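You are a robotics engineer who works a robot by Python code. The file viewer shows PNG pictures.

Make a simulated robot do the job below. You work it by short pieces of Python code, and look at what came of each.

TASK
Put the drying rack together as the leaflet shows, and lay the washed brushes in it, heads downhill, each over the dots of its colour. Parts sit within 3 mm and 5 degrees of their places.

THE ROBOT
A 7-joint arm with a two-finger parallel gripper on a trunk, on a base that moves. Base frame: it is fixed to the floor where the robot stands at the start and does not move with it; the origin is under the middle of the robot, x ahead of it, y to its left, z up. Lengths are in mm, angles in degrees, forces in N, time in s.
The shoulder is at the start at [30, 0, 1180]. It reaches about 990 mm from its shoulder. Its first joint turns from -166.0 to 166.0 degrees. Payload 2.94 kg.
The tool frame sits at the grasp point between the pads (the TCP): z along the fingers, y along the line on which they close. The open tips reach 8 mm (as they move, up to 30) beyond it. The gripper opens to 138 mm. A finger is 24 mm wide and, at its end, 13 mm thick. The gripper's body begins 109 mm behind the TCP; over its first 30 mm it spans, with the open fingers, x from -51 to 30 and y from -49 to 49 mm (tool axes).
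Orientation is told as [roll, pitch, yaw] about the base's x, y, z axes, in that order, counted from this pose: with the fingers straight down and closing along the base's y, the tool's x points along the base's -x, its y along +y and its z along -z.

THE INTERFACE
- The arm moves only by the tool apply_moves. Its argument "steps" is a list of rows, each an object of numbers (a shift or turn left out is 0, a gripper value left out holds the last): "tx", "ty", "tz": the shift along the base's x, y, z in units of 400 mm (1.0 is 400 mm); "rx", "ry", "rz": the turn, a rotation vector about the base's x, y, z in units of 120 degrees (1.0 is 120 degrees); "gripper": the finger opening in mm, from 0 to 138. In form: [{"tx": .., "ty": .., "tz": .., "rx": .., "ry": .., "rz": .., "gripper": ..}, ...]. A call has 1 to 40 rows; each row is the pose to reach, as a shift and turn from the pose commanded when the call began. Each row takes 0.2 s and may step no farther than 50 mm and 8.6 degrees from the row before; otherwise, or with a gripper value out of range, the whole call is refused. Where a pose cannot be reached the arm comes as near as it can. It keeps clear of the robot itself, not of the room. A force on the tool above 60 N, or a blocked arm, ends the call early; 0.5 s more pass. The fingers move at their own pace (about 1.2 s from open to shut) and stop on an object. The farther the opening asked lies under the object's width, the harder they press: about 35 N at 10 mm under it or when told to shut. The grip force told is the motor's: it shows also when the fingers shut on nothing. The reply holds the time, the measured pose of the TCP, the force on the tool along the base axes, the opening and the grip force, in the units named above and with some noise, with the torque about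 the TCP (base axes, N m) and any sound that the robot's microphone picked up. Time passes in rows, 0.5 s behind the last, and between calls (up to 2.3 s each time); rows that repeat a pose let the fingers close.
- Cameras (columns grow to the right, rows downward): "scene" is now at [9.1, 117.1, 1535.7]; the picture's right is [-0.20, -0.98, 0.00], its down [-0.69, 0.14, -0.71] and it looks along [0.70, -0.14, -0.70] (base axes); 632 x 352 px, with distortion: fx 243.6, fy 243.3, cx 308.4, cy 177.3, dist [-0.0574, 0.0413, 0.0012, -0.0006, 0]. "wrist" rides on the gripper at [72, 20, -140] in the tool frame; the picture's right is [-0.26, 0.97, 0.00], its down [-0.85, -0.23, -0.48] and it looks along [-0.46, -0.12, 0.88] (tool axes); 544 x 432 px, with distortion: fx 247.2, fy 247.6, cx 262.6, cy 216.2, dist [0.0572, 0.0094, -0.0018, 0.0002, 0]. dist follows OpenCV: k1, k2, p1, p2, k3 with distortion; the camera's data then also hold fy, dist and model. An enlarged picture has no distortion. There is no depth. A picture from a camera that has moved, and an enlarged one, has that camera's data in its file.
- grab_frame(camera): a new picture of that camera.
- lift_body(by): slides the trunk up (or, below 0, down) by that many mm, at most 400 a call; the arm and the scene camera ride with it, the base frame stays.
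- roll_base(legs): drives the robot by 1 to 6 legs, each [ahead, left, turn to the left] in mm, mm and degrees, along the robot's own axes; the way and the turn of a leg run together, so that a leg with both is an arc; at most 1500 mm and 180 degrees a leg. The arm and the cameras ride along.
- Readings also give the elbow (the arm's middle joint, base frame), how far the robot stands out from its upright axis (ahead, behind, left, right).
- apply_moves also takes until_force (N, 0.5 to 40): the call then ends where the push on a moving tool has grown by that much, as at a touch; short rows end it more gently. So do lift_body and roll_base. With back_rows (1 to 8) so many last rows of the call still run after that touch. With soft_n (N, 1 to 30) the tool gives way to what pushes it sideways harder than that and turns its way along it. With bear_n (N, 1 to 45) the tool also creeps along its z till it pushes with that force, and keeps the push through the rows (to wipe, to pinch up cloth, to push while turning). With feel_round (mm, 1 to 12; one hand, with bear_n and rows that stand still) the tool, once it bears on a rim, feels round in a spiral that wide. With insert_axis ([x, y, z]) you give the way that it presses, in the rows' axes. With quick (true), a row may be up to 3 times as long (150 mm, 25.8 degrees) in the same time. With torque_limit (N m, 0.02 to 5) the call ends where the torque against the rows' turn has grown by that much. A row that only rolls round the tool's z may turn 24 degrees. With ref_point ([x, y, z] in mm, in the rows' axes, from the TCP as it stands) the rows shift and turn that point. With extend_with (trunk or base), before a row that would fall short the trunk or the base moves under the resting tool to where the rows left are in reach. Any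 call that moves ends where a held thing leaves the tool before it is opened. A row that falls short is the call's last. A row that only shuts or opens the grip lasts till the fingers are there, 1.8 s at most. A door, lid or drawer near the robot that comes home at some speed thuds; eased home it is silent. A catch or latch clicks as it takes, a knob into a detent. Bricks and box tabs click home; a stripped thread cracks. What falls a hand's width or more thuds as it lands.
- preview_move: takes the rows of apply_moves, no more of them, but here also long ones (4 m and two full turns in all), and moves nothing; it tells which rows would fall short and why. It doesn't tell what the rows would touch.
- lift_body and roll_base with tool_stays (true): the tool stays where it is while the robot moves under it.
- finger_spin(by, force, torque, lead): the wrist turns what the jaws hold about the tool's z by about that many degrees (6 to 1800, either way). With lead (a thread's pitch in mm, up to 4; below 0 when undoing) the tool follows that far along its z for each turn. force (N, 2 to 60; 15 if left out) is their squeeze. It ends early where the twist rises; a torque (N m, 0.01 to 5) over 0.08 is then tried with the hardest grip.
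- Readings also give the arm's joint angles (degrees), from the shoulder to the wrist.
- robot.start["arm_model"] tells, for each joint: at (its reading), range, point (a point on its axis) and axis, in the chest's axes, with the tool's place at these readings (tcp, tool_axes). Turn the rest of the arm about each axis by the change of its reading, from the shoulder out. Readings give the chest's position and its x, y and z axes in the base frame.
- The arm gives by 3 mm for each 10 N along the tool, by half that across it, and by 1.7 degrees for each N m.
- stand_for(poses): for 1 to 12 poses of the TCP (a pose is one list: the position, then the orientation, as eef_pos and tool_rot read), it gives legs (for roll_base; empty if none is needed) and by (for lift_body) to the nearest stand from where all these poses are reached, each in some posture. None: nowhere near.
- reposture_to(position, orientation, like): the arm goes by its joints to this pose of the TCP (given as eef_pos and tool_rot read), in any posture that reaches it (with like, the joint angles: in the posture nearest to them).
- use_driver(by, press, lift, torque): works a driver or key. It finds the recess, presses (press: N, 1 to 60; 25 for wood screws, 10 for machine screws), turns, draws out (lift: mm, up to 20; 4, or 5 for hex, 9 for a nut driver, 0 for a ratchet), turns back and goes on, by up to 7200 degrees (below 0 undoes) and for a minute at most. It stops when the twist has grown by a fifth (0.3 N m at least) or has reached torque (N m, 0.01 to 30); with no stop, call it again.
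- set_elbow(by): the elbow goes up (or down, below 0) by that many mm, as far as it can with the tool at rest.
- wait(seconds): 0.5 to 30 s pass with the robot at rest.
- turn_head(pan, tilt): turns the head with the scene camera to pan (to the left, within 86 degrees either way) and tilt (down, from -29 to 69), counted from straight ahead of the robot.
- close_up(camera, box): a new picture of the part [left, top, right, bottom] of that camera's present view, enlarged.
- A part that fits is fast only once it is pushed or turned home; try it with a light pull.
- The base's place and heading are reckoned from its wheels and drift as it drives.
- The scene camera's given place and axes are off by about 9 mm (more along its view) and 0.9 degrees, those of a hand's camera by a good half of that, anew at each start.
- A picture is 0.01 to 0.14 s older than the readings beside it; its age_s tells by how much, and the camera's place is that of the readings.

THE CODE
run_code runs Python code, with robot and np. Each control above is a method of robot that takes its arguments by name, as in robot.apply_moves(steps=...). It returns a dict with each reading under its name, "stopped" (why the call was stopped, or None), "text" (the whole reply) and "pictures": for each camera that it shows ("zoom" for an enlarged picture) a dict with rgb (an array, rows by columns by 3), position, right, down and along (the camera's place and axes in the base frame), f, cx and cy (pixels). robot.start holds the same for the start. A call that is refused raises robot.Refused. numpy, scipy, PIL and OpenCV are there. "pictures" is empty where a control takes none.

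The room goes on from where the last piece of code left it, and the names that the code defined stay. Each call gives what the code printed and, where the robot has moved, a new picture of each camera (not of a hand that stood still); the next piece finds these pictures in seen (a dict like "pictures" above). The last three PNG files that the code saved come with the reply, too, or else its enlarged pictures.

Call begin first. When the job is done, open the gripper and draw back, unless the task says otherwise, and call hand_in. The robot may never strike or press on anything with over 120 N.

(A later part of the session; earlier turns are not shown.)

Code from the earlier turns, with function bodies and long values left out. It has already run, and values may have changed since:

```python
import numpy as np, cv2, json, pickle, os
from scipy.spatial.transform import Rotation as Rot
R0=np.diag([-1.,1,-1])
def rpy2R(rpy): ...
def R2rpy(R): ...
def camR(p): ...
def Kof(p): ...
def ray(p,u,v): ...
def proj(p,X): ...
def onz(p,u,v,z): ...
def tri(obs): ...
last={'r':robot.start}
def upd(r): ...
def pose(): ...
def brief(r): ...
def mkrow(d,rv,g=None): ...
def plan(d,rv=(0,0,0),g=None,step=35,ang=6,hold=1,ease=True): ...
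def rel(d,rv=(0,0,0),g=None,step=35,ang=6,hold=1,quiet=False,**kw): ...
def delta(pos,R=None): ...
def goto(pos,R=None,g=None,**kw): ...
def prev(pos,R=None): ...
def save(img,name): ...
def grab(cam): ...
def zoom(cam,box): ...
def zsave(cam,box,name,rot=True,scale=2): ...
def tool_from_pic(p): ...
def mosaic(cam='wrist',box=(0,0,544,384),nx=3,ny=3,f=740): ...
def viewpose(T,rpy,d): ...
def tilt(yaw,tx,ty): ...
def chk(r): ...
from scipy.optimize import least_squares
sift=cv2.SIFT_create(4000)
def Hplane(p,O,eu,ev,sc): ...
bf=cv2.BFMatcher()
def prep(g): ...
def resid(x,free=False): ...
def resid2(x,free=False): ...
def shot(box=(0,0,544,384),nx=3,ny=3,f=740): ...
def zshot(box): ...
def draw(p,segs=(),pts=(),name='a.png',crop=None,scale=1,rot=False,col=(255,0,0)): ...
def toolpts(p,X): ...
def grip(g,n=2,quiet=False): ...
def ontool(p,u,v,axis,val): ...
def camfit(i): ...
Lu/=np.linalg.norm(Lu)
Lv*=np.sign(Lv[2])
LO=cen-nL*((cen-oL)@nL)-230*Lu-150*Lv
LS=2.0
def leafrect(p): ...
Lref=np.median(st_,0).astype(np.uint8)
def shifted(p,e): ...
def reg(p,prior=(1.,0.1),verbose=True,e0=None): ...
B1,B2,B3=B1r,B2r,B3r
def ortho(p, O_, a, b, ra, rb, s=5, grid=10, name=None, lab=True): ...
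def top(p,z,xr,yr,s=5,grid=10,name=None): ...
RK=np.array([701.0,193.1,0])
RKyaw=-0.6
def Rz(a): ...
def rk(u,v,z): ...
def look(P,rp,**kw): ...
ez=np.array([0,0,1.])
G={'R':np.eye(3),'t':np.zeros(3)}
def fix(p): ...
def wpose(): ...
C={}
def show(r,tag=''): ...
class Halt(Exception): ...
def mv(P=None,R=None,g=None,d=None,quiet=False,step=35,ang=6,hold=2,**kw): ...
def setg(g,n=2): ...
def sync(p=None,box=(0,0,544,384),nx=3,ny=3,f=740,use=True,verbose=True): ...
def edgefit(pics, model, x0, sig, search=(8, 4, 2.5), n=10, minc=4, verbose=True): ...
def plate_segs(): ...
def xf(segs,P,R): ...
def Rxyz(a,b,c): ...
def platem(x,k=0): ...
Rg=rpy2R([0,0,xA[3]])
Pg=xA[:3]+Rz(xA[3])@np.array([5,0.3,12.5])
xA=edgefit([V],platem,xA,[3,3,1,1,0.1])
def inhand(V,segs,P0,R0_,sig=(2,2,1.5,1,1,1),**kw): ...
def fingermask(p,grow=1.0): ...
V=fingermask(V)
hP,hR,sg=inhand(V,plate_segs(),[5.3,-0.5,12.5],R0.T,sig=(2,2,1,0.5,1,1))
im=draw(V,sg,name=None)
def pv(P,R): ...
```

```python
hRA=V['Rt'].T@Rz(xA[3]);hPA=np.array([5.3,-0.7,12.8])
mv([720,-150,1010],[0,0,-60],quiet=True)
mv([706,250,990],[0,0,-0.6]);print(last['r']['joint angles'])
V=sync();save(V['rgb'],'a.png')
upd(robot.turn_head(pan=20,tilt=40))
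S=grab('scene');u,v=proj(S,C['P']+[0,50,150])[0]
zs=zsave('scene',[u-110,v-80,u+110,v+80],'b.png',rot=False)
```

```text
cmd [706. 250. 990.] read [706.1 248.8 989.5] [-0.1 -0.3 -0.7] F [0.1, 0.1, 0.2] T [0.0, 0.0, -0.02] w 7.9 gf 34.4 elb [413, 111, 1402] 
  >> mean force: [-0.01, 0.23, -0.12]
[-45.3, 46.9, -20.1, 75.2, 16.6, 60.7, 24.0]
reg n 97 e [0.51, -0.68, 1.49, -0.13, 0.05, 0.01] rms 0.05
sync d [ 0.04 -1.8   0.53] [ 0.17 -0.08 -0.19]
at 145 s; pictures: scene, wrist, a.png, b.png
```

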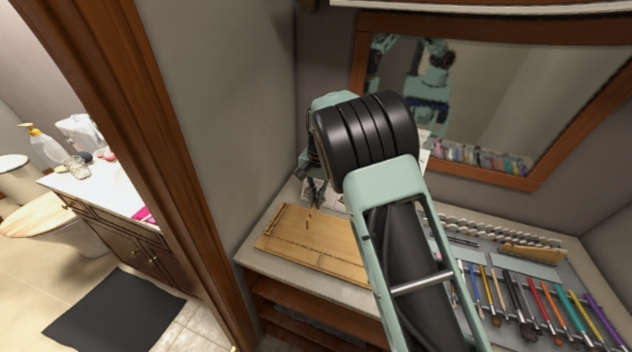

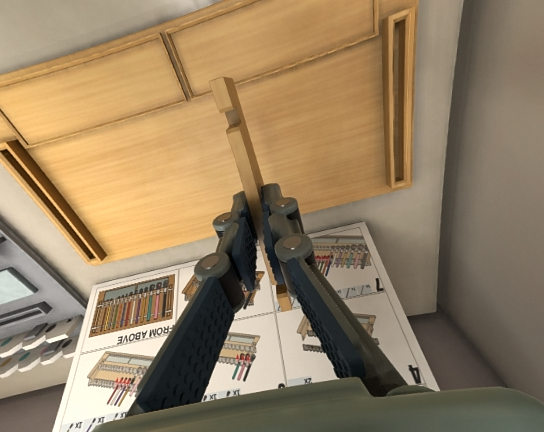

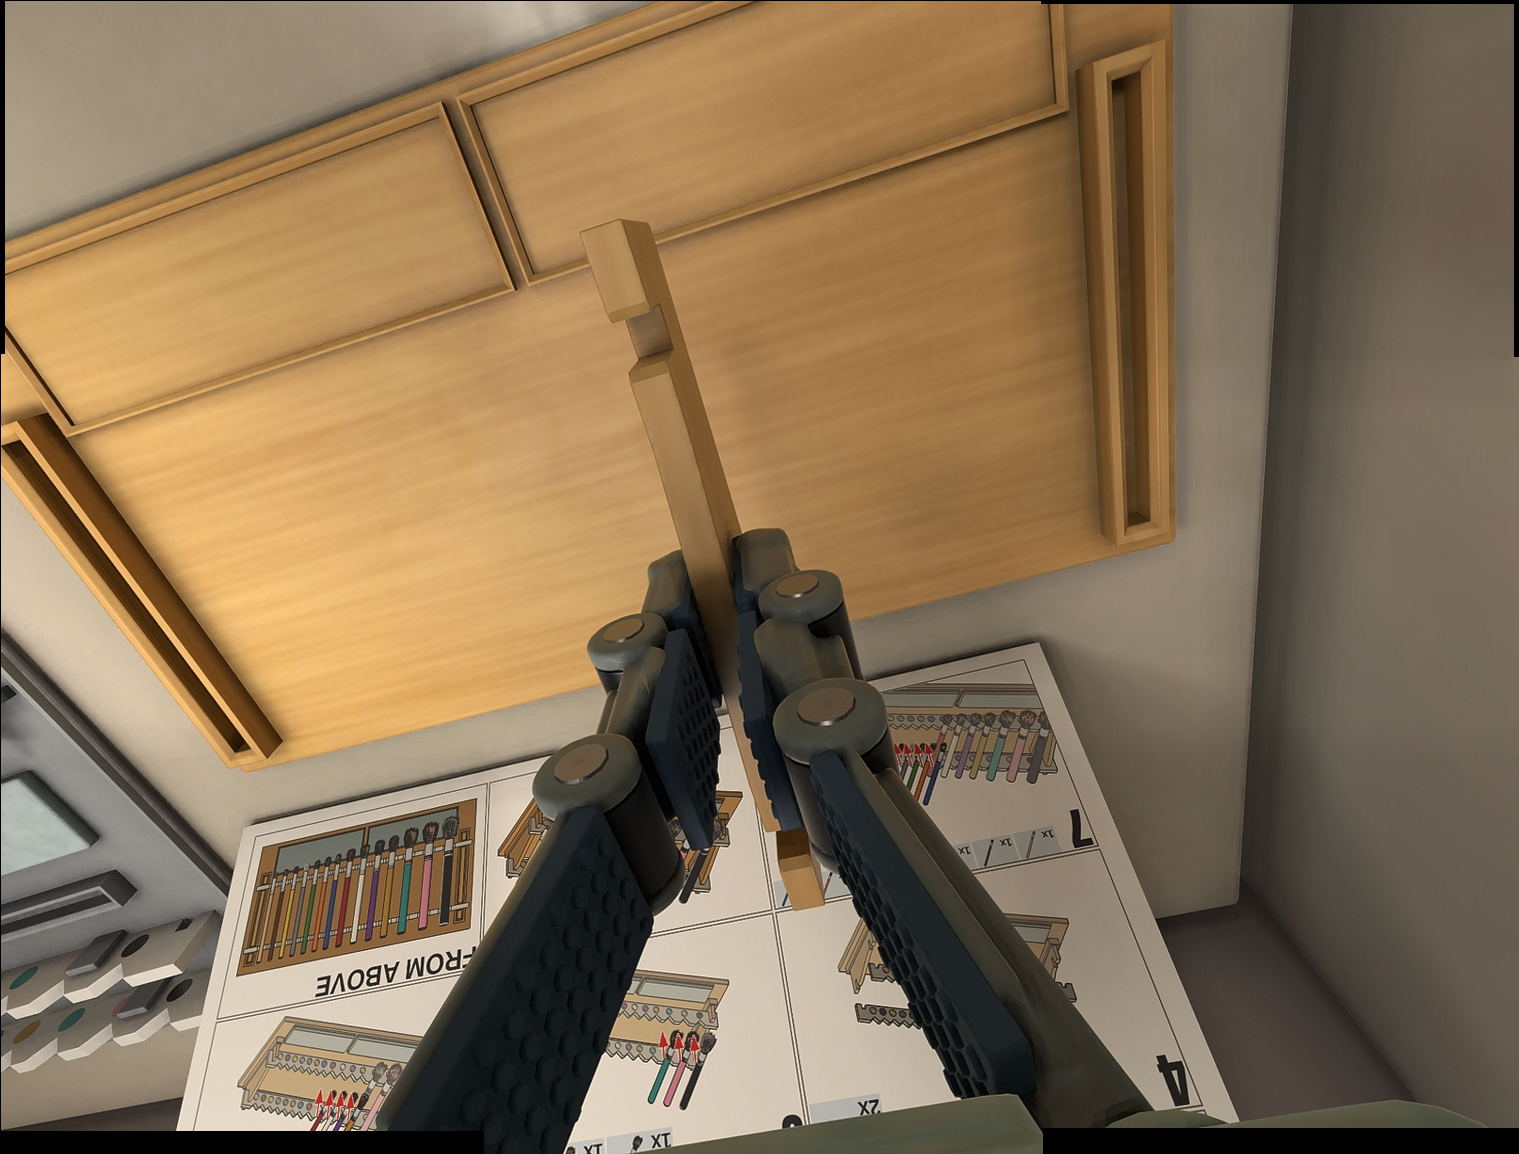

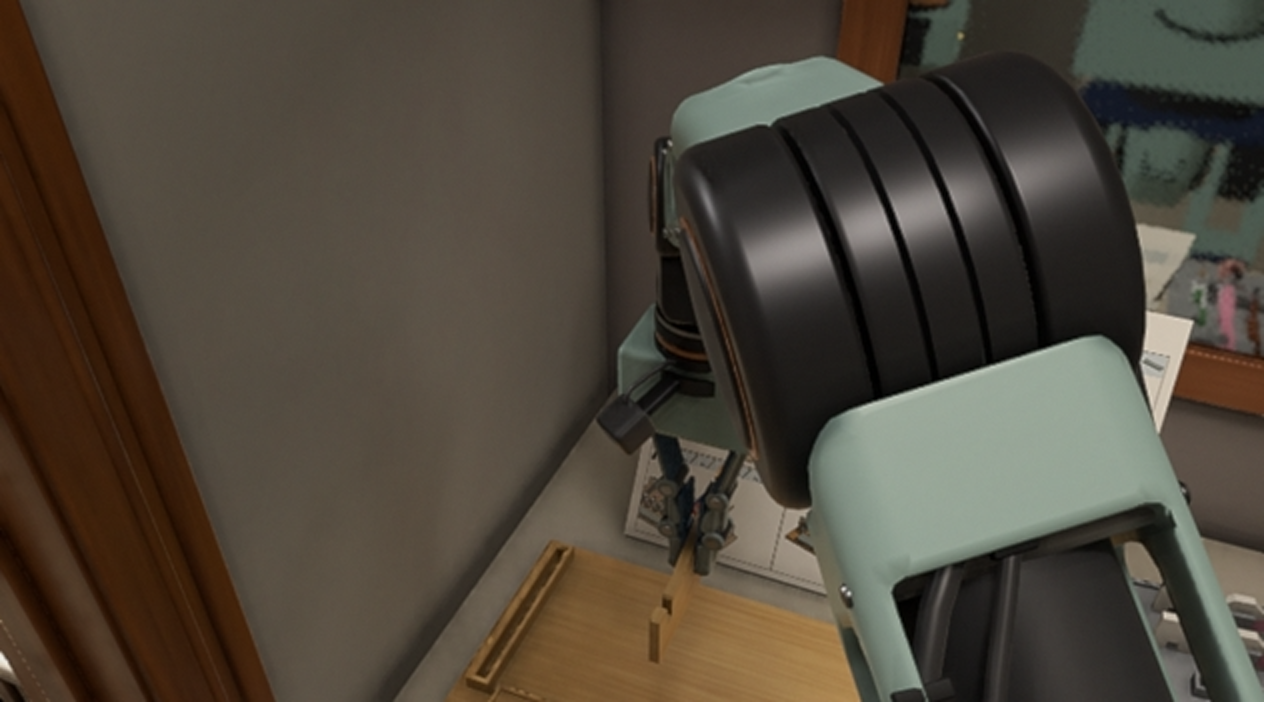

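```python
def vline(obs):
    A=[];b=[]
    for p,u,v in obs:
        r=ray(p,u,v);n=np.array([-r[1],r[0]]);n/=np.linalg.norm(n);A.append(n);b.append(n@p['position'][:2])
    x=np.linalg.lstsq(np.array(A),np.array(b),rcond=None)[0];return x,np.array(A)@x-b
print(vline([(V,1260,905),(V,1405,1090),(B3,1000,1003),(B3,1045,1120),(B1,1160,998),(B1,1198,1057),(zs,301,20),(zs,303,180)]))
for p,uv in [(V,(1405,1090)),(B3,(1045,1120)),(B1,(1198,1057)),(zs,(301,20))]:
    r=ray(p,*uv);print([ (p['position']+r*(x-p['position'][0])/r[0]).round(0) for x in (1050,1060,1080)])
print(onz(V,1238,903,822),onz(V,1294,5,822))
# widths of hand parts in scene view, at the depth of the TCP
for uv in [(618/2,350/2),(655/2,320/2),(650/2,180/2),(672/2,125/2),(597/2,418/2)]:
    r=ray(zs,*uv);n=np.array([-r[1],r[0]]);n/=np.linalg.norm(n);print(n@(C['P'][:2]-zs['position'][:2]),n)
```

```text
(array([1067.  ,  471.52]), array([-0.03, -0.55,  3.17,  0.4 ,  2.28, -0.42,  1.61, -6.43]))
[array([1050.,  464.,  928.]), array([1060.,  469.,  923.]), array([1080.,  478.,  914.])]
[array([1050.,  465.,  905.]), array([1060.,  468.,  899.]), array([1080.,  476.,  889.])]
[array([1050.,  461.,  875.]), array([1060.,  468.,  869.]), array([1080.,  480.,  857.])]
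[array([1050.,  462., 1214.]), array([1060.,  467., 1210.]), array([1080.,  475., 1202.])]
[1046.85  452.42  822.  ] [623.75 459.94 822.  ]
-56.113007085076326 [-0.39  0.92]
-32.63421355374743 [-0.35  0.94]
-35.185626246422224 [-0.36  0.93]
-23.03961374038641 [-0.34  0.94]
-71.41592723670146 [-0.42  0.91]
at 145 s; pictures: none, as the robot has not moved
```

```python
def place_pose(Pobj,Robj,hP,hR):
    Rt=Robj@hR.T;return np.array(Pobj)-Rt@hP,Rt
print(R2rpy(Rz(RKyaw)@hRA.T))
Pt,Rt=place_pose(rk(0,204,846+46+15),Rz(RKyaw),hPA,hRA);print(Pt)
mv(Pt+[0,-50,25],Rt)
r=mv(Pt+[0,0,10],Rt,step=10,until_force=4)
V=fingermask(sync(box=(130,0,400,380),nx=2,ny=3,f=900))
def rect(u0,u1,v0,v1,z):
    c=[(u0,v0,z),(u1,v0,z),(u1,v1,z),(u0,v1,z)];return [[c[i],c[(i+1)%4]] for i in range(4)]
def rksegs(s): return xf(s,RK,Rz(RKyaw))
sockL=rksegs(rect(-81.4,81.4,204-10.3,204+10.3,846)+rect(-75.4,75.4,204-4.4,204+4.4,843))
def held(V,segs,hP,hR): return xf(xf(segs,hP,hR),V['tcp'],V['Rt'])
PLside=np.array([[(-75,4,0),(-75,4,-46)],[(-75,4,-46),(75,4,-46)],[(-75,-4,0),(-75,-4,-46)]],float)
draw(V,list(sockL)+list(held(V,np.r_[plate_segs(),PLside],hPA,hRA)),name='a.png');
```

```text
[-0.19  0.36 -0.63]
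[708.53 397.77 919.76]
 cmd [708.5 347.8 944.8] read [706.4 349.4 945.5] [-0.5  0.2 -0.4] F [0.0, -1.1, -0.3] T [0.0, -0.03, 0.01] w 7.9 gf 34.8 elb [433, 159, 1322] 
  >> mean force: [-0.08, 0.23, -0.99]
 cmd [708.5 397.8 929.8] read [708.9 399.2 930.3] [-0.4  0.2 -0.4] F [0.5, -0.9, 0.0] T [0.0, 0.0, 0.02] w 7.9 gf 35.0 elb [443, 178, 1262] 
  >> mean force: [-0.07, 0.53, -0.79]
reg failed 9
nosync pic-cmd [-0.28  1.71  1.72] eef-cmd [0.29 1.57 0.66] [-0.04 -0.15  0.19]
at 150 s; pictures: scene, wrist, a.png
```

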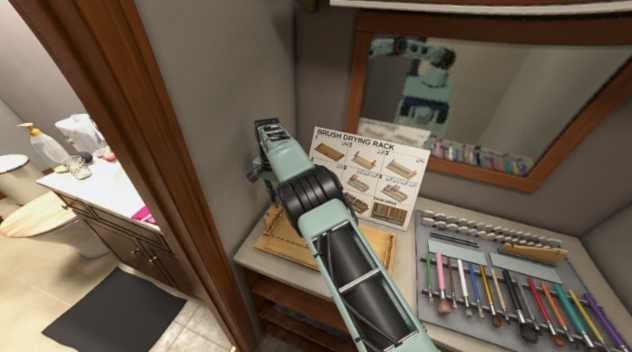

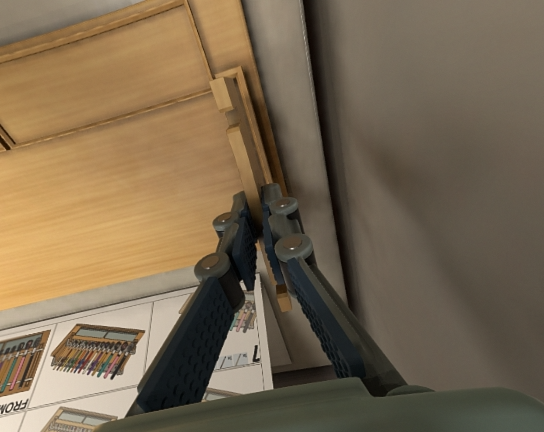

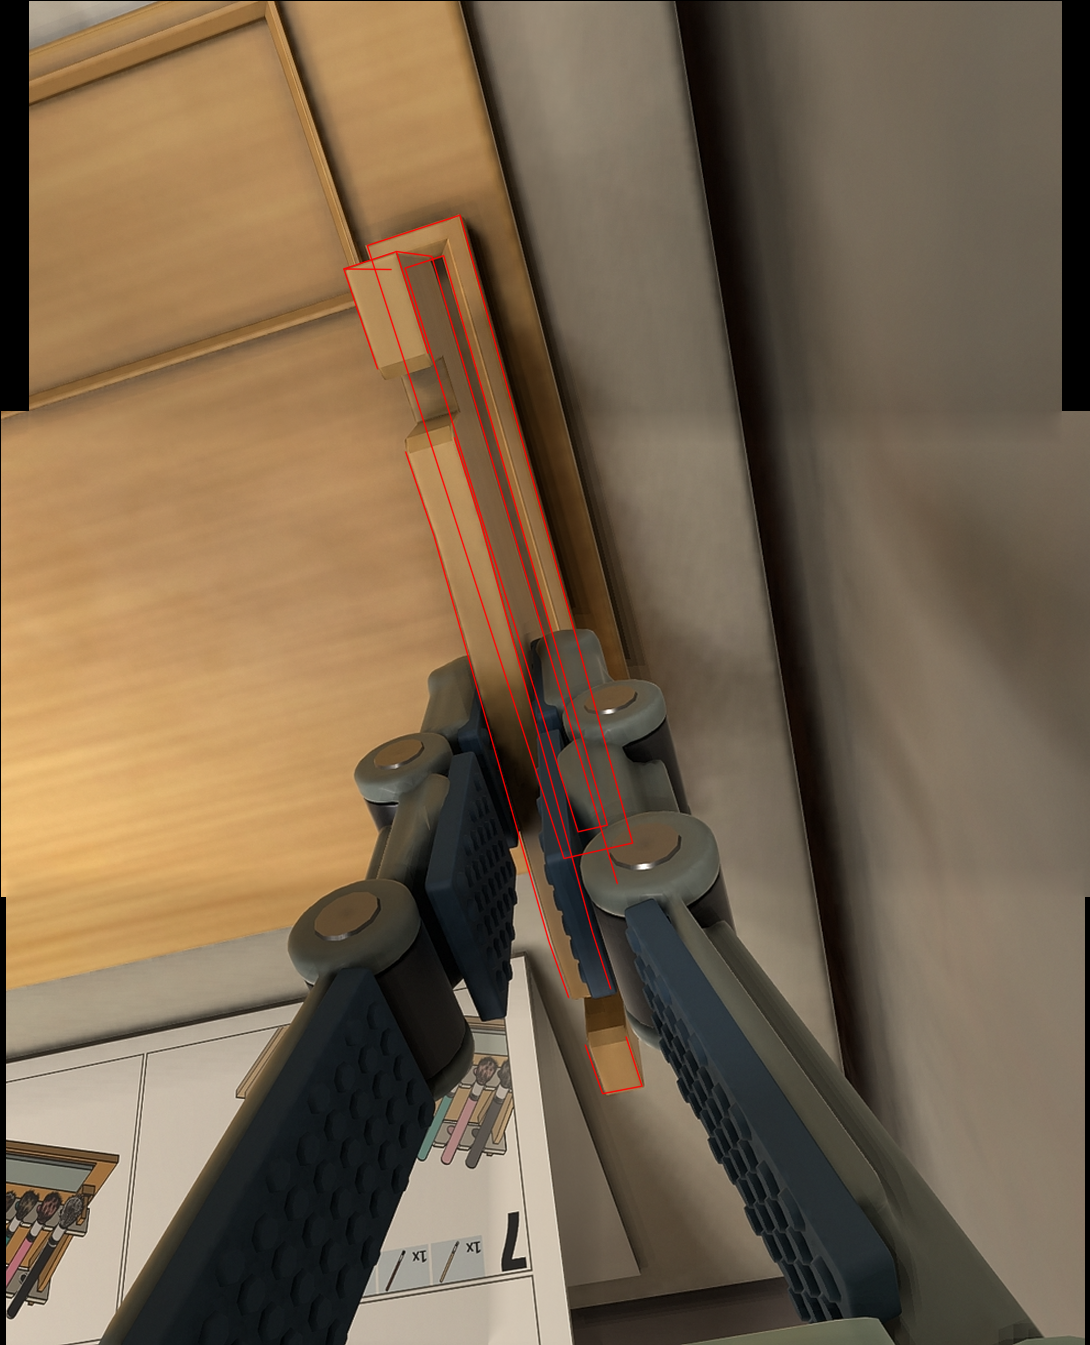

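```python
r=mv(Pt+[0,0,-12],Rt,step=4,until_force=4)
V=fingermask(sync(box=(30,0,400,380),nx=3,ny=3,f=900))
draw(V,list(sockL)+list(held(V,np.r_[plate_segs(),PLside],hPA,hRA)),name='a.png',crop=(500,100,1100,750),scale=2);
```

```text
cmd [708.5 397.8 907.8] read [709.5 398.8 906.8] [-0.5  0.2 -0.4] F [-0.3, -0.4, -1.1] T [-0.01, 0.01, 0.04] w 7.9 gf 35.3 elb [446, 177, 1248] 
  >> mean force: [0.01, 0.12, -0.78]
reg n 35 e [-0.77, -0.54, 0.33, -0.1, 0.01, -0.03] rms 0.05
sync d [ 0.48 -0.31 -0.4 ] [-0.08 -0.19  0.16]
at 152 s; pictures: scene, wrist, a.png
```

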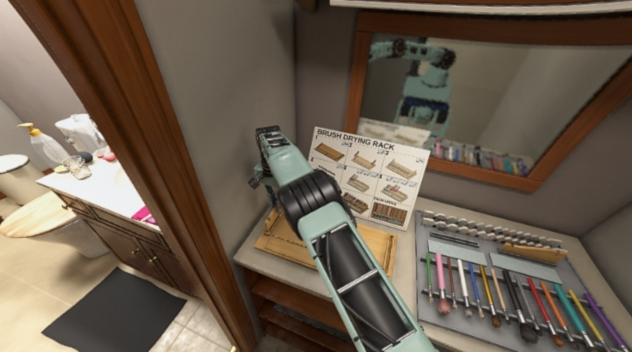

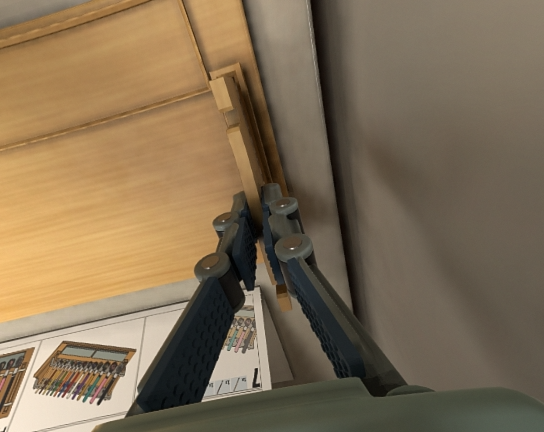

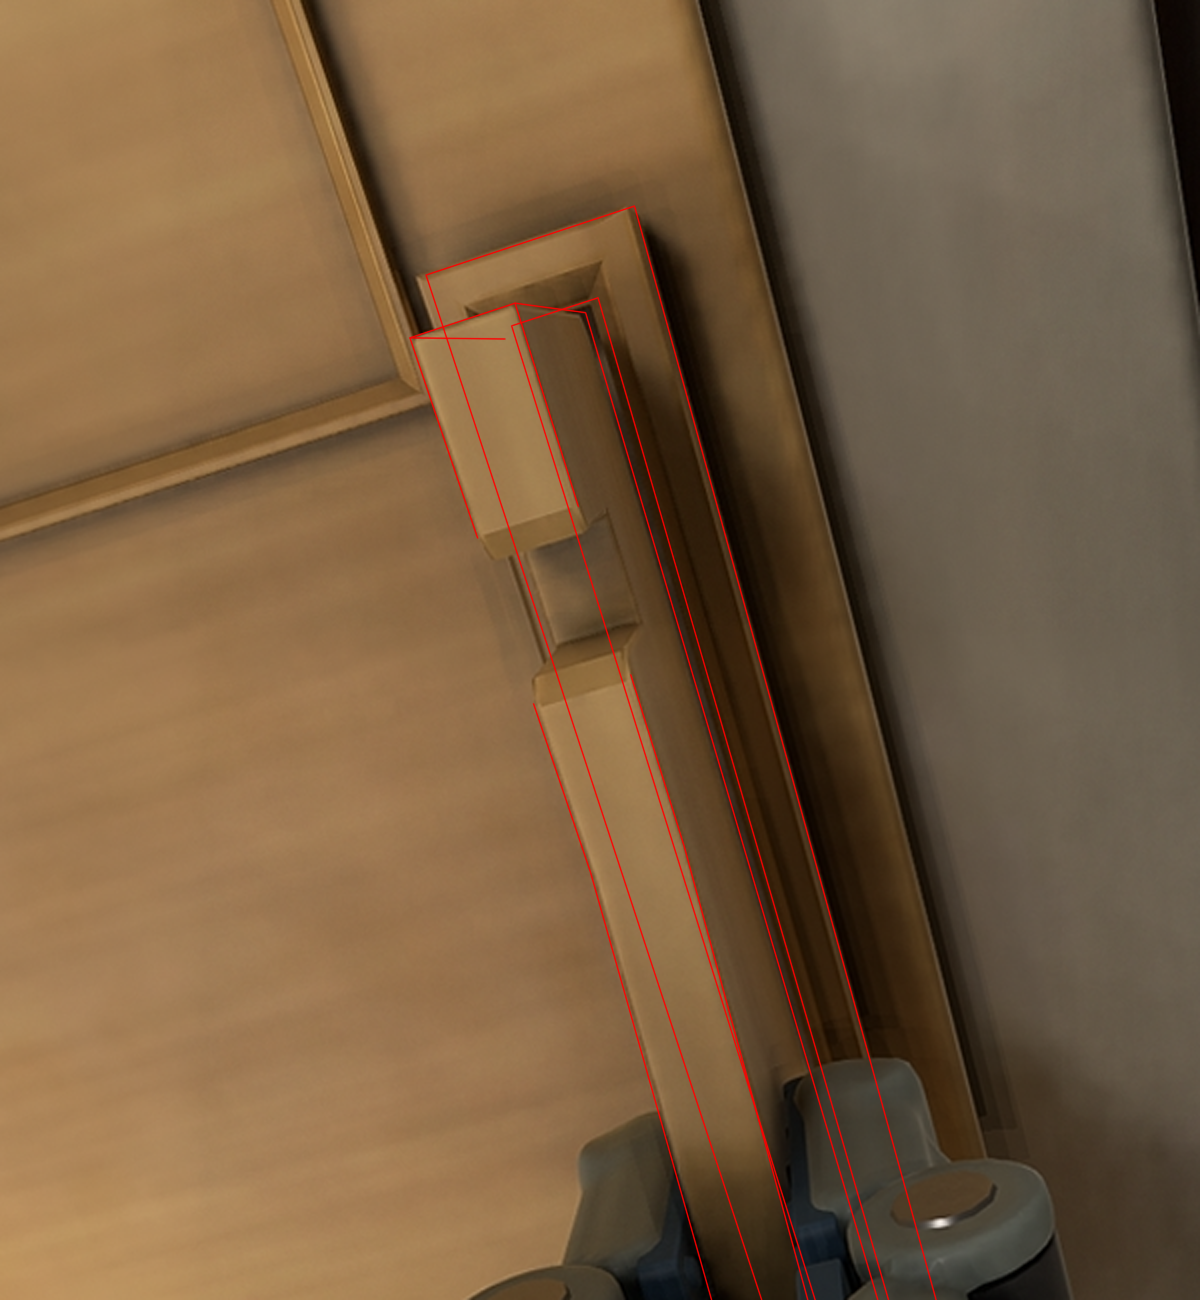

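```python
r=mv(Pt+[0,-0.7,-36],Rt,step=2,until_force=6)
r=upd(robot.wait(seconds=0.5));show(r)
V=fingermask(sync(box=(30,0,400,380),nx=3,ny=3,f=900))
draw(V,list(sockL)+list(held(V,np.r_[plate_segs(),PLside],hPA,hRA)),name='a.png',crop=(500,100,1100,750),scale=2);
print('plate low top z',(V['tcp']+V['Rt']@hPA))
```

```text
cmd [708.8 397.7 898.7] read [708.8 397.7 898.7] [-0.4  0.2 -0.4] F [-0.8, -0.1, -0.2] T [-0.03, -0.03, 0.01] w 7.9 gf 34.9 elb [445, 175, 1246] STOP stopped in row 7: the force on the tool changed by as much as was asked; the commanded pose now lies on the row's line, as far along as the tool got
  >> stopped in row 7: the force on the tool changed by as much as was asked; the commanded pose now lies on the row's line, as far along as the tool got
 cmd [708.8 397.7 898.7] read [708.8 397.8 898.8] [-0.5  0.1 -0.4] F [0.4, -0.3, -0.5] T [0.01, -0.01, 0.0] w 7.9 gf 34.8 elb [445, 175, 1246] 
  >> mean force: [-0.18, -0.28, -0.24]
reg n 26 e [-1.49, -1.1, -0.06, -0.06, 0.04, 0.05] rms 0.06
sync d [ 0.05 -0.5  -0.25] [ 0.1  -0.06 -0.13]
plate low top z [703.53 396.53 885.69]
at 155 s; pictures: scene, wrist, a.png
```

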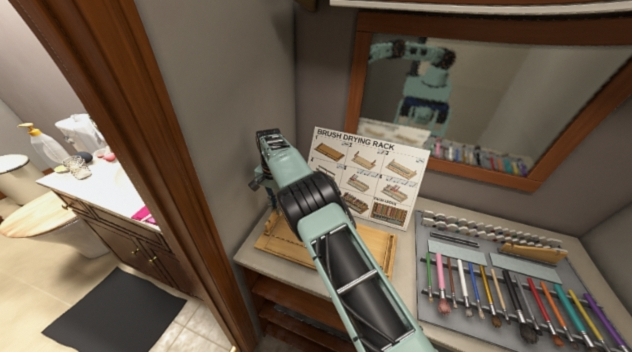

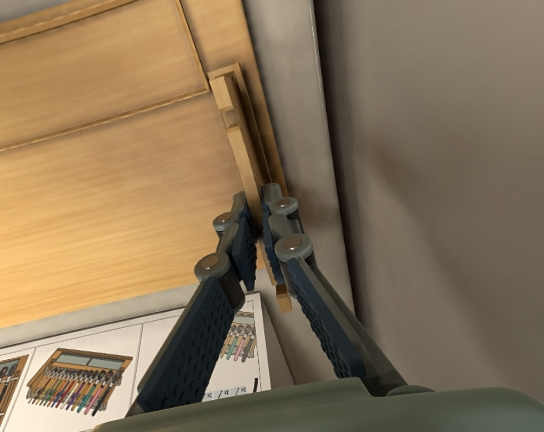

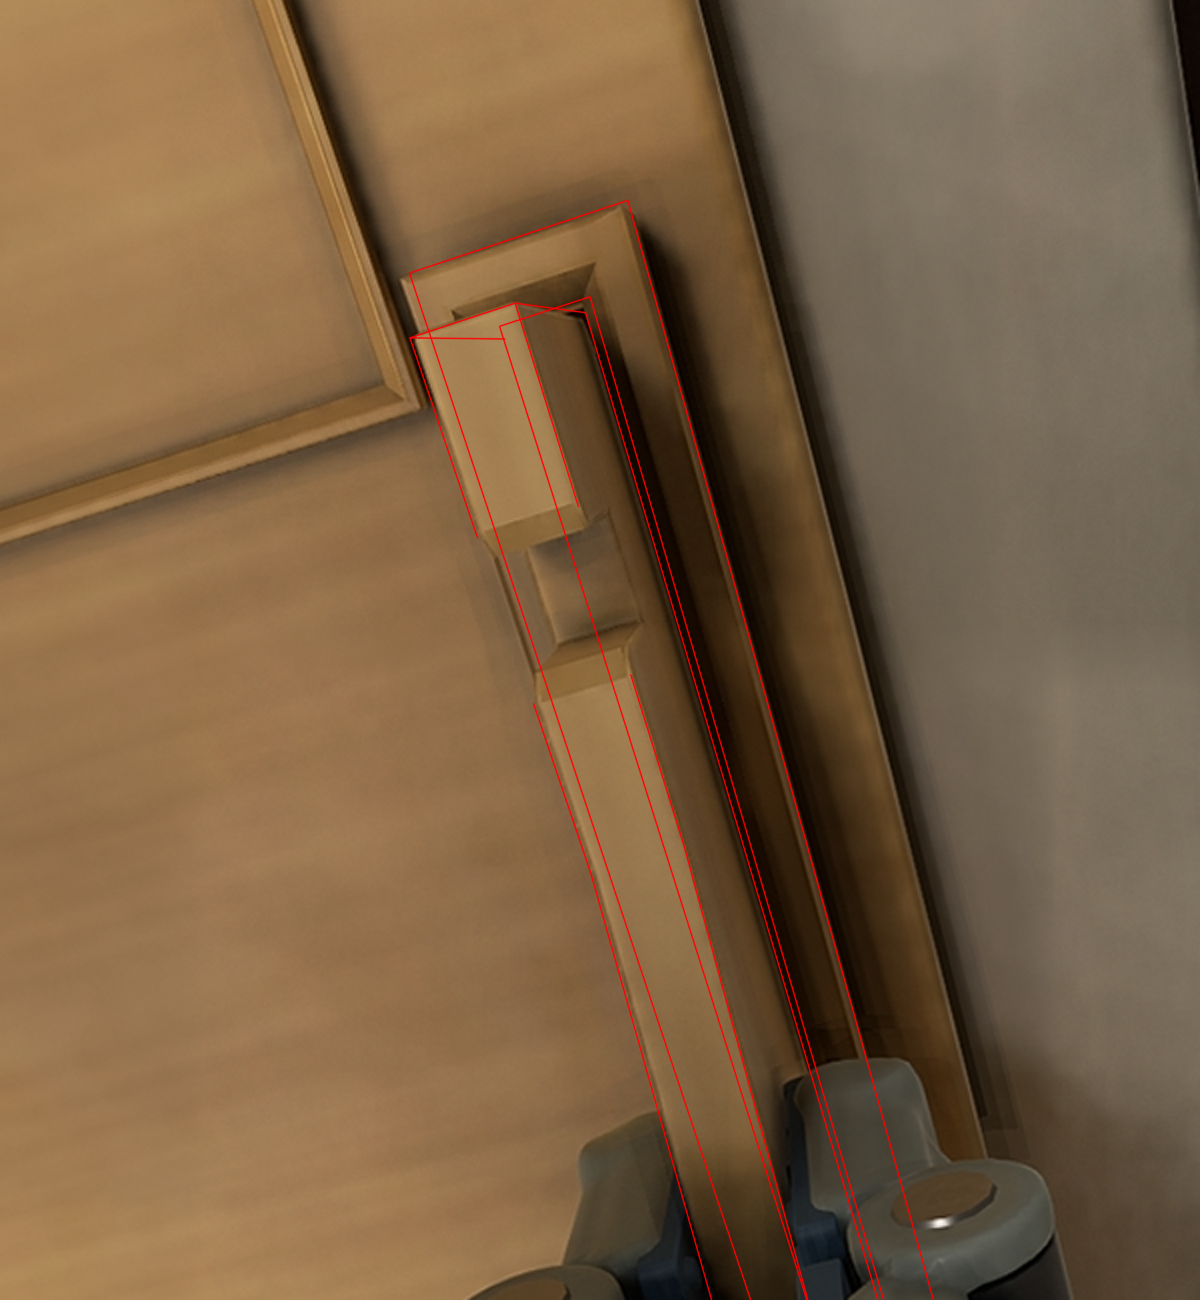

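```python
for i in range(8):
    r=mv(d=[0,0,-2],step=1,until_force=7,hold=3)
    if r['stopped'] or r['contact_force'][2]>4: break
V=fingermask(sync(box=(30,0,400,380),nx=3,ny=3,f=900))
draw(V,list(sockL)+list(held(V,np.r_[plate_segs(),PLside],hPA,hRA)),name='a.png',crop=(500,100,1100,750),scale=2);
print('plate low top z',(V['tcp']+V['Rt']@hPA))
```

```text
cmd [708.9 397.2 896.5] read [708.1 398.1 896.4] [-0.6  0.6 -1. ] F [-0.1, -0.3, -0.8] T [0.0, 0.02, 0.01] w 7.9 gf 34.7 elb [448, 178, 1244] 
  >> mean force: [-0.16, -0.23, 0.32]
 cmd [708.9 397.2 894.5] read [708.8 397.9 894.2] [-0.8  0.4 -0.8] F [-0.2, -1.2, 0.0] T [-0.12, 0.0, 0.09] w 7.9 gf 34.9 elb [449, 177, 1237] 
  >> mean force: [0.13, -1.39, -0.25]
 cmd [708.9 397.2 892.5] read [707.3 398.6 892.1] [-0.7  0.4 -0.8] F [0.4, 0.5, -0.6] T [-0.01, 0.0, 0.04] w 7.9 gf 35.3 elb [449, 177, 1237] 
  >> mean force: [-0.25, -0.6, -0.38]
 cmd [708.9 397.2 890.5] read [707.2 398.9 891.1] [-0.6  0.5 -0.9] F [0.8, -0.3, 1.3] T [-0.02, 0.04, -0.01] w 7.9 gf 34.6 elb [449, 177, 1237] 
  >> mean force: [0.34, -0.4, 0.12]
 cmd [708.9 397.2 888.5] read [707.3 398.7 890.7] [-0.4  0.8 -1. ] F [1.3, 0.2, 3.7] T [0.01, 0.23, 0.0] w 7.9 gf 34.8 elb [451, 177, 1242] 
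  >> mean force: [1.35, 0.37, 3.47]
 cmd [708.9 397.2 886.5] read [709.3 397.7 890.1] [-0.4  0.9 -0.9] F [-1.1, -1.6, 6.5] T [-0.03, 0.33, 0.04] w 7.9 gf 35.2 elb [450, 178, 1234] 
  >> mean force: [-0.79, -1.25, 6.06]
reg failed 10
nosync pic-cmd [-0.65  0.34  4.08] eef-cmd [0.58 0.49 3.64] [-0.09  0.79 -0.47]
plate low top z [703.32 396.83 876.34]
at 163 s; pictures: scene, wrist, a.png
```

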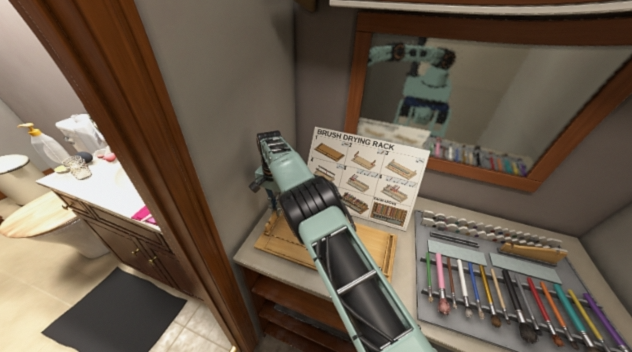

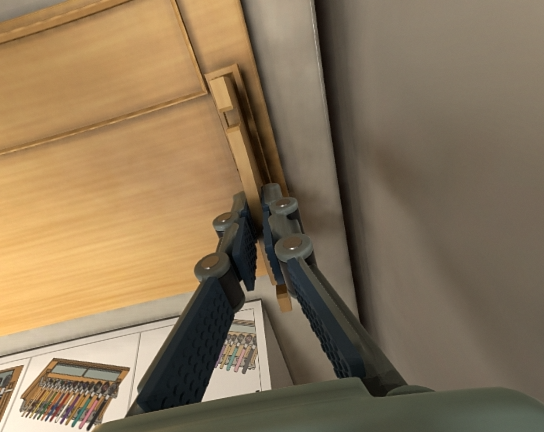

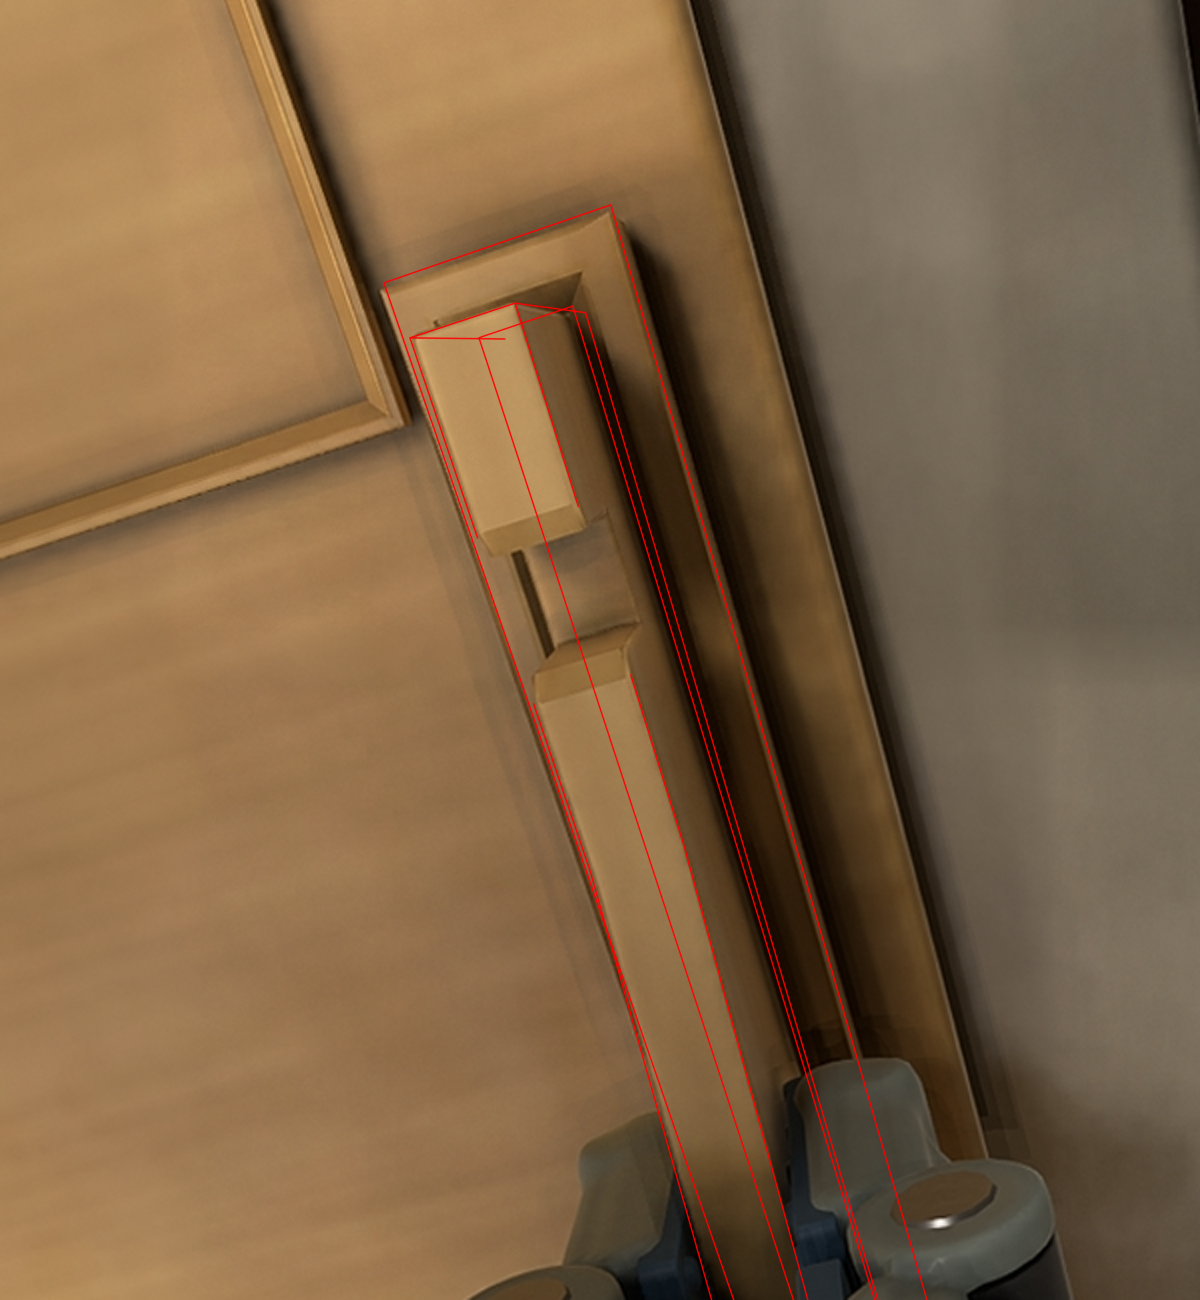

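```python
r=mv(d=[0,0,2.5],hold=3)
setg(22)
mv(d=[0,0,45],step=10,quiet=True)
mv([690,300,970],[0,0,0],g=60)
V=fingermask(sync())
xL=edgefit([V],platem,np.r_[rk(0,204,877.5),RKyaw,0],[1,1,3,0.3,2])
draw(V,list(platem(xL))+list(sockL),name='a.png',crop=(800,0,1300,700),scale=2);
```

```text
cmd [708.8 397.5 891.5] read [709.4 397.8 890.2] [-0.5  0.7 -0.8] F [0.2, 0.0, 2.5] T [-0.03, 0.24, 0.04] w 7.9 gf 34.4 elb [451, 180, 1236] 
  >> mean force: [-0.59, -1.14, 2.4]
grip cmd [708.8 397.5 891.5] read [710.3 398.7 888.5] [-0.3  0.3 -0.8] F [0.0, -0.2, 0.3] T [-0.02, 0.04, -0.01] w 21.9 gf 0.1 elb [448, 178, 1242] 
  >> mean force: [0.03, -0.11, 0.47]
 cmd [690. 300. 970.] read [690.3 301.1 968.9] [-0.1 -0.5  0.3] F [0.5, -0.4, 0.1] T [0.01, -0.04, 0.02] w 60.2 gf 0.0 elb [412, 137, 1383] 
  >> mean force: [0.06, 0.18, 0.01]
reg n 118 e [-1.87, -0.96, 0.93, 0.01, 0.11, 0.08] rms 0.08
sync d [-0.21  0.01 -2.18] [ 0.06 -0.39  0.28]
fit [703.21, 399.17, 871.57, -0.69, 0.29] sd [0.19, 0.7, 2.09, 0.3, 0.89] n 38 inl 38 med 0.12
at 169 s; pictures: scene, wrist, a.png
```

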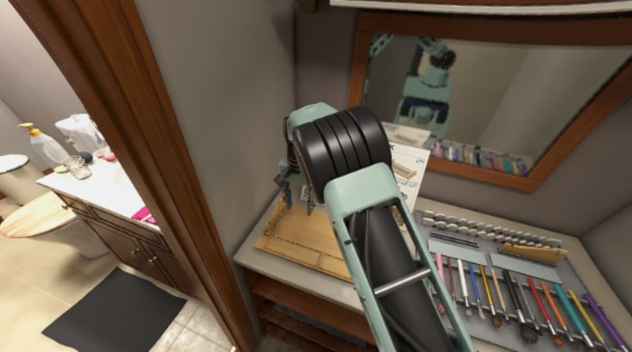

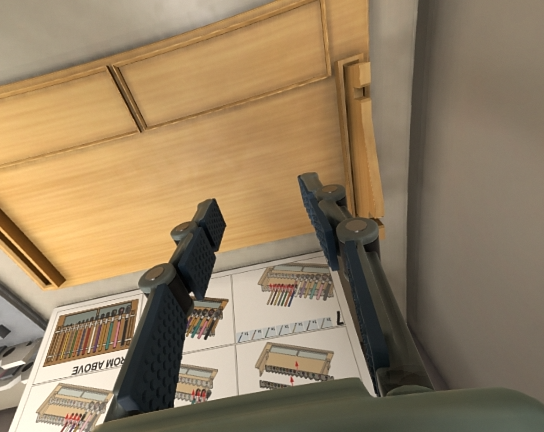

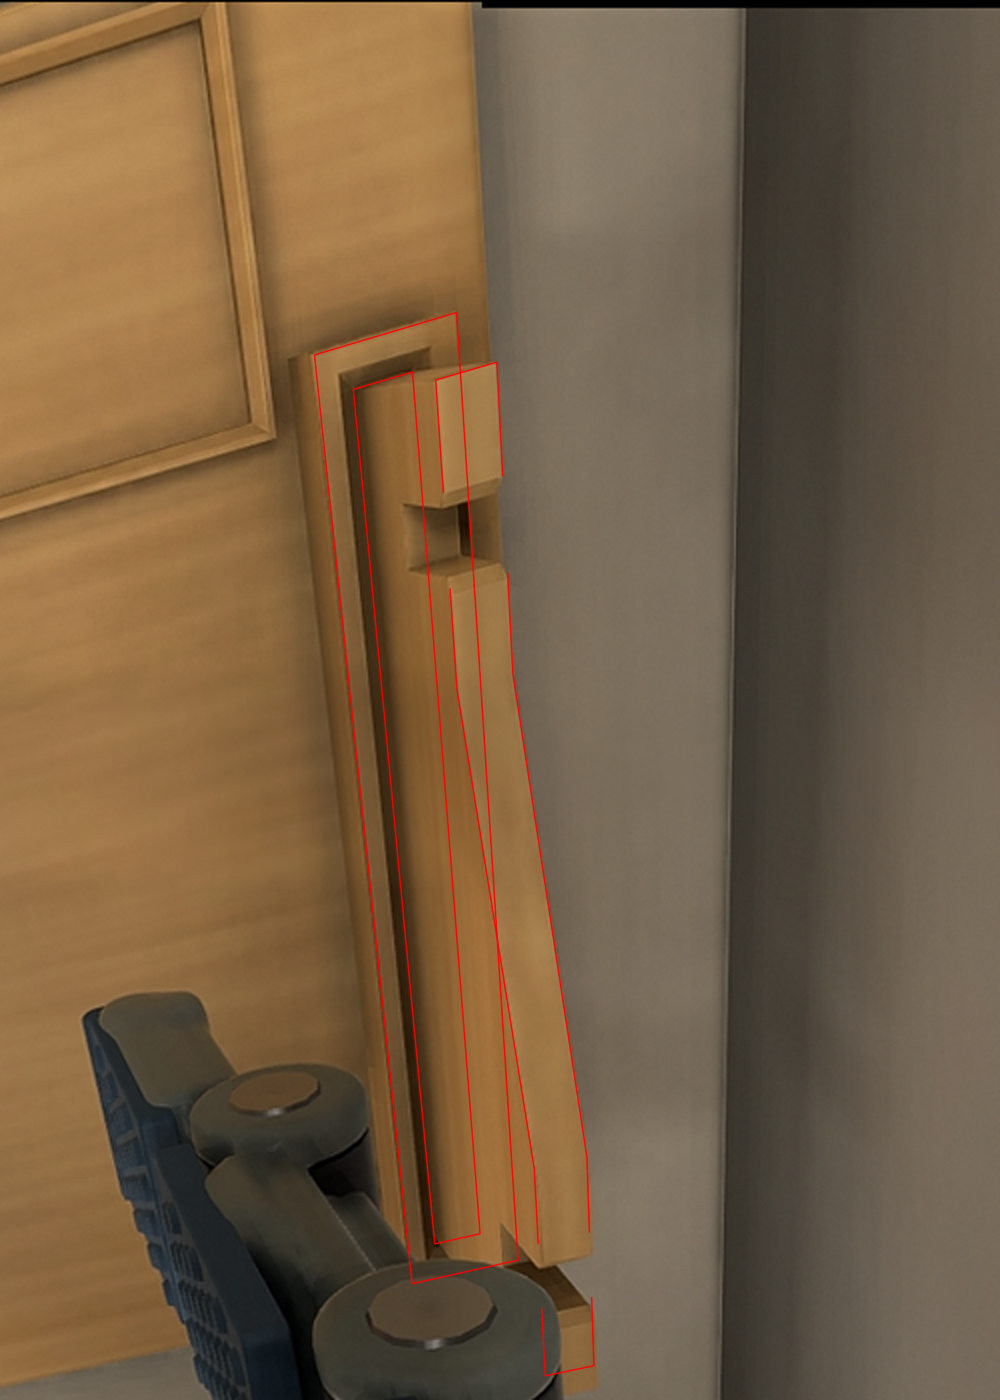

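```python
mv([700,170,990],[0,0,45],g=138)
V=sync()
ru=Rz(RKyaw)@np.array([1.,0,0]);rv_=Rz(RKyaw)@np.array([0,1.,0])
ortho(V,rk(0,200,0),ru,ez,(-95,95),(910,825),6,name='a.png');
```

```text
cmd [700. 170. 990.] read [700.2 171.1 989.4] [-0.3 -0.1 44.8] F [-0.1, 0.2, 0.2] T [0.02, -0.01, -0.02] w 138.1 gf 0.0 elb [418, 57, 1439] 
  >> mean force: [-0.39, -0.01, 0.27]
reg n 169 e [1.09, -0.91, -0.56, -0.09, 0.04, -0.03] rms 0.08
sync d [-0.34  0.44 -0.31] [-0.07 -0.   -0.2 ]
at 172 s; pictures: scene, wrist, a.png
```

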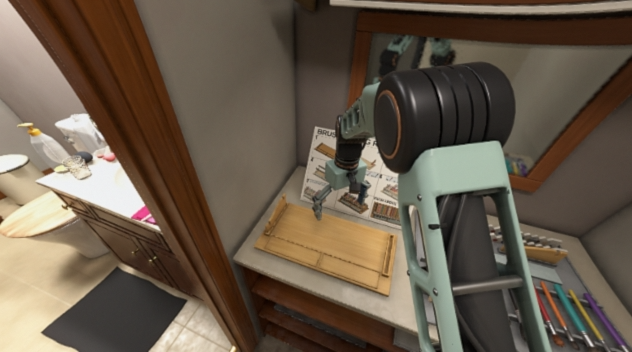

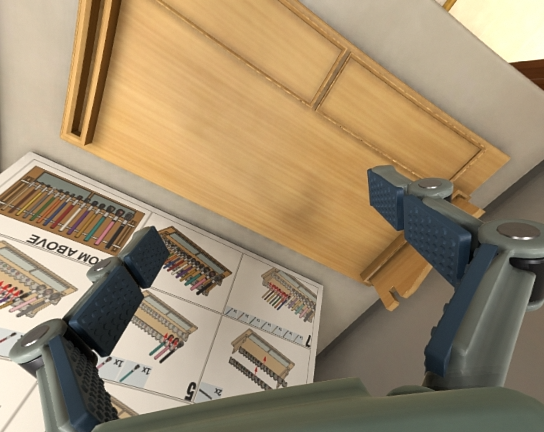

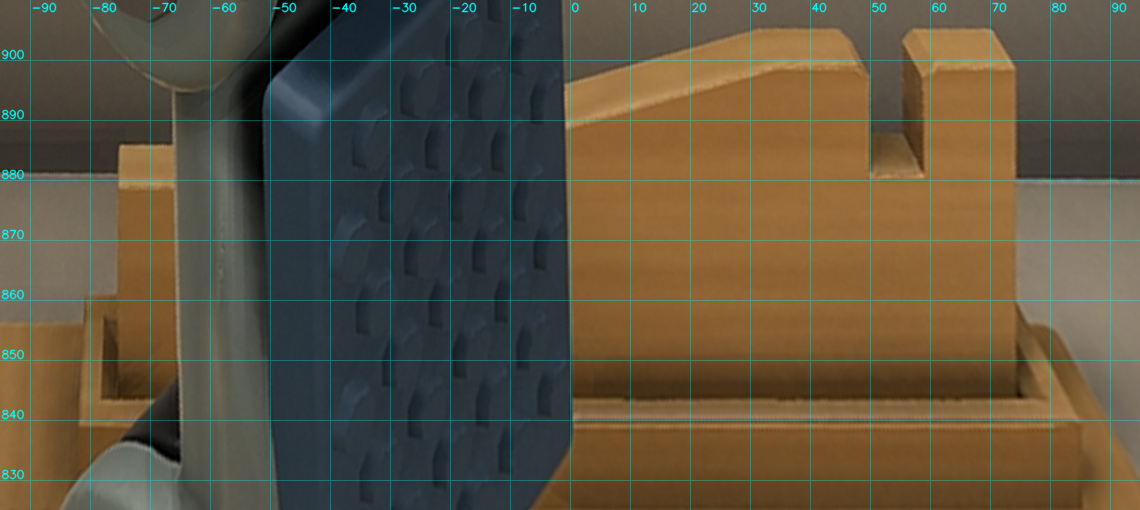

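```python
mv([690,220,1030],[0,0,15],quiet=True)
def rebase():
    upd(robot.wait(seconds=0.5))
    m=shot(box=(40,0,520,380),nx=2,ny=2,f=500)
    # coarse: SIFT against the leaflet, then fine
    g,H=leafrect(m);k1=sift.detectAndCompute(Lref,None);k2=sift.detectAndCompute(prep(g),None)
    mm=[a for a,b in bf.knnMatch(k1[1],k2[1],k=2) if a.distance<0.75*b.distance]
    a=np.float32([k1[0][x.queryIdx].pt for x in mm]);b=np.float32([k2[0][x.trainIdx].pt for x in mm])
    Hh,inl=cv2.findHomography(a,b,cv2.RANSAC,2.0);inl=inl.ravel()>0
    X=LO+np.outer(a[inl,0]/LS,Lu)+np.outer(a[inl,1]/LS,Lv);uv=cv2.perspectiveTransform(b[inl].reshape(-1,1,2).astype(float),H)[:,0]
    s=least_squares(lambda e:(proj(shifted(m,e),X)-uv).ravel(),np.zeros(6),loss='soft_l1')
    q=reg(m,prior=(50,5),e0=s.x);e=q['err']
    Rd=Rz(e[5]);t=q['tcp']-Rd@m['tcp'];t[2]=0
    G['R']=Rd@G['R'];G['t']=Rd@G['t']+t
    C['P'],C['R']=q['tcp'].copy(),q['Rt'].copy()
    print('G yaw',Rot.from_matrix(G['R']).as_rotvec(degrees=True)[2],'t',G['t'],'base now',G['R']@np.r_[last['r']['robot x, y, heading'][:2],0]+G['t'],last['r']['robot x, y, heading'])
    return q
r=upd(robot.roll_base(legs=[[0,-180,0]]));print(r['text'])
V=rebase()
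```

```text
time: 175.9
eef_pos: [688.3, 41.0, 1028.2]
tool_rot: [-0.4, -0.2, 15.6]
contact_force: [0.4, 0.1, -0.8]
ft_torque: [-0.02, -0.02, -0.02]
grip_width: 138.1
gripper_force: 0.0
joint angles: [-42.0, 38.8, -15.7, 81.6, 10.8, 61.0, 9.3]
elbow: [396.4, -96.5, 1438.8]
trunk travel left (down, up): [-400.0, 54.0]
robot x, y, heading: [173.8, -261.1, 0.4]
stands out: [568.0, 283.0, 391.0, 283.0]
chest position: [174.7, -262.4, 1179.6]
chest axes: [[1.0, 0.0071, 0.0], [-0.0071, 1.0, -0.0002], [0.0, 0.0002, 1.0]]
head pan, tilt: [20.1, 39.9]
reg n 194 e [-0.31, -0.81, 0.66, 0.01, 0.15, -0.02] rms 0.04
G yaw -0.022392228272257213 t [-0.33 -0.54  0.  ] base now [ 173.37 -261.9     0.  ] [173.8, -261.3, 0.4]
at 176 s; pictures: scene, wrist, 432_zoom.png, 433_zoom.png, 434_zoom.png
```

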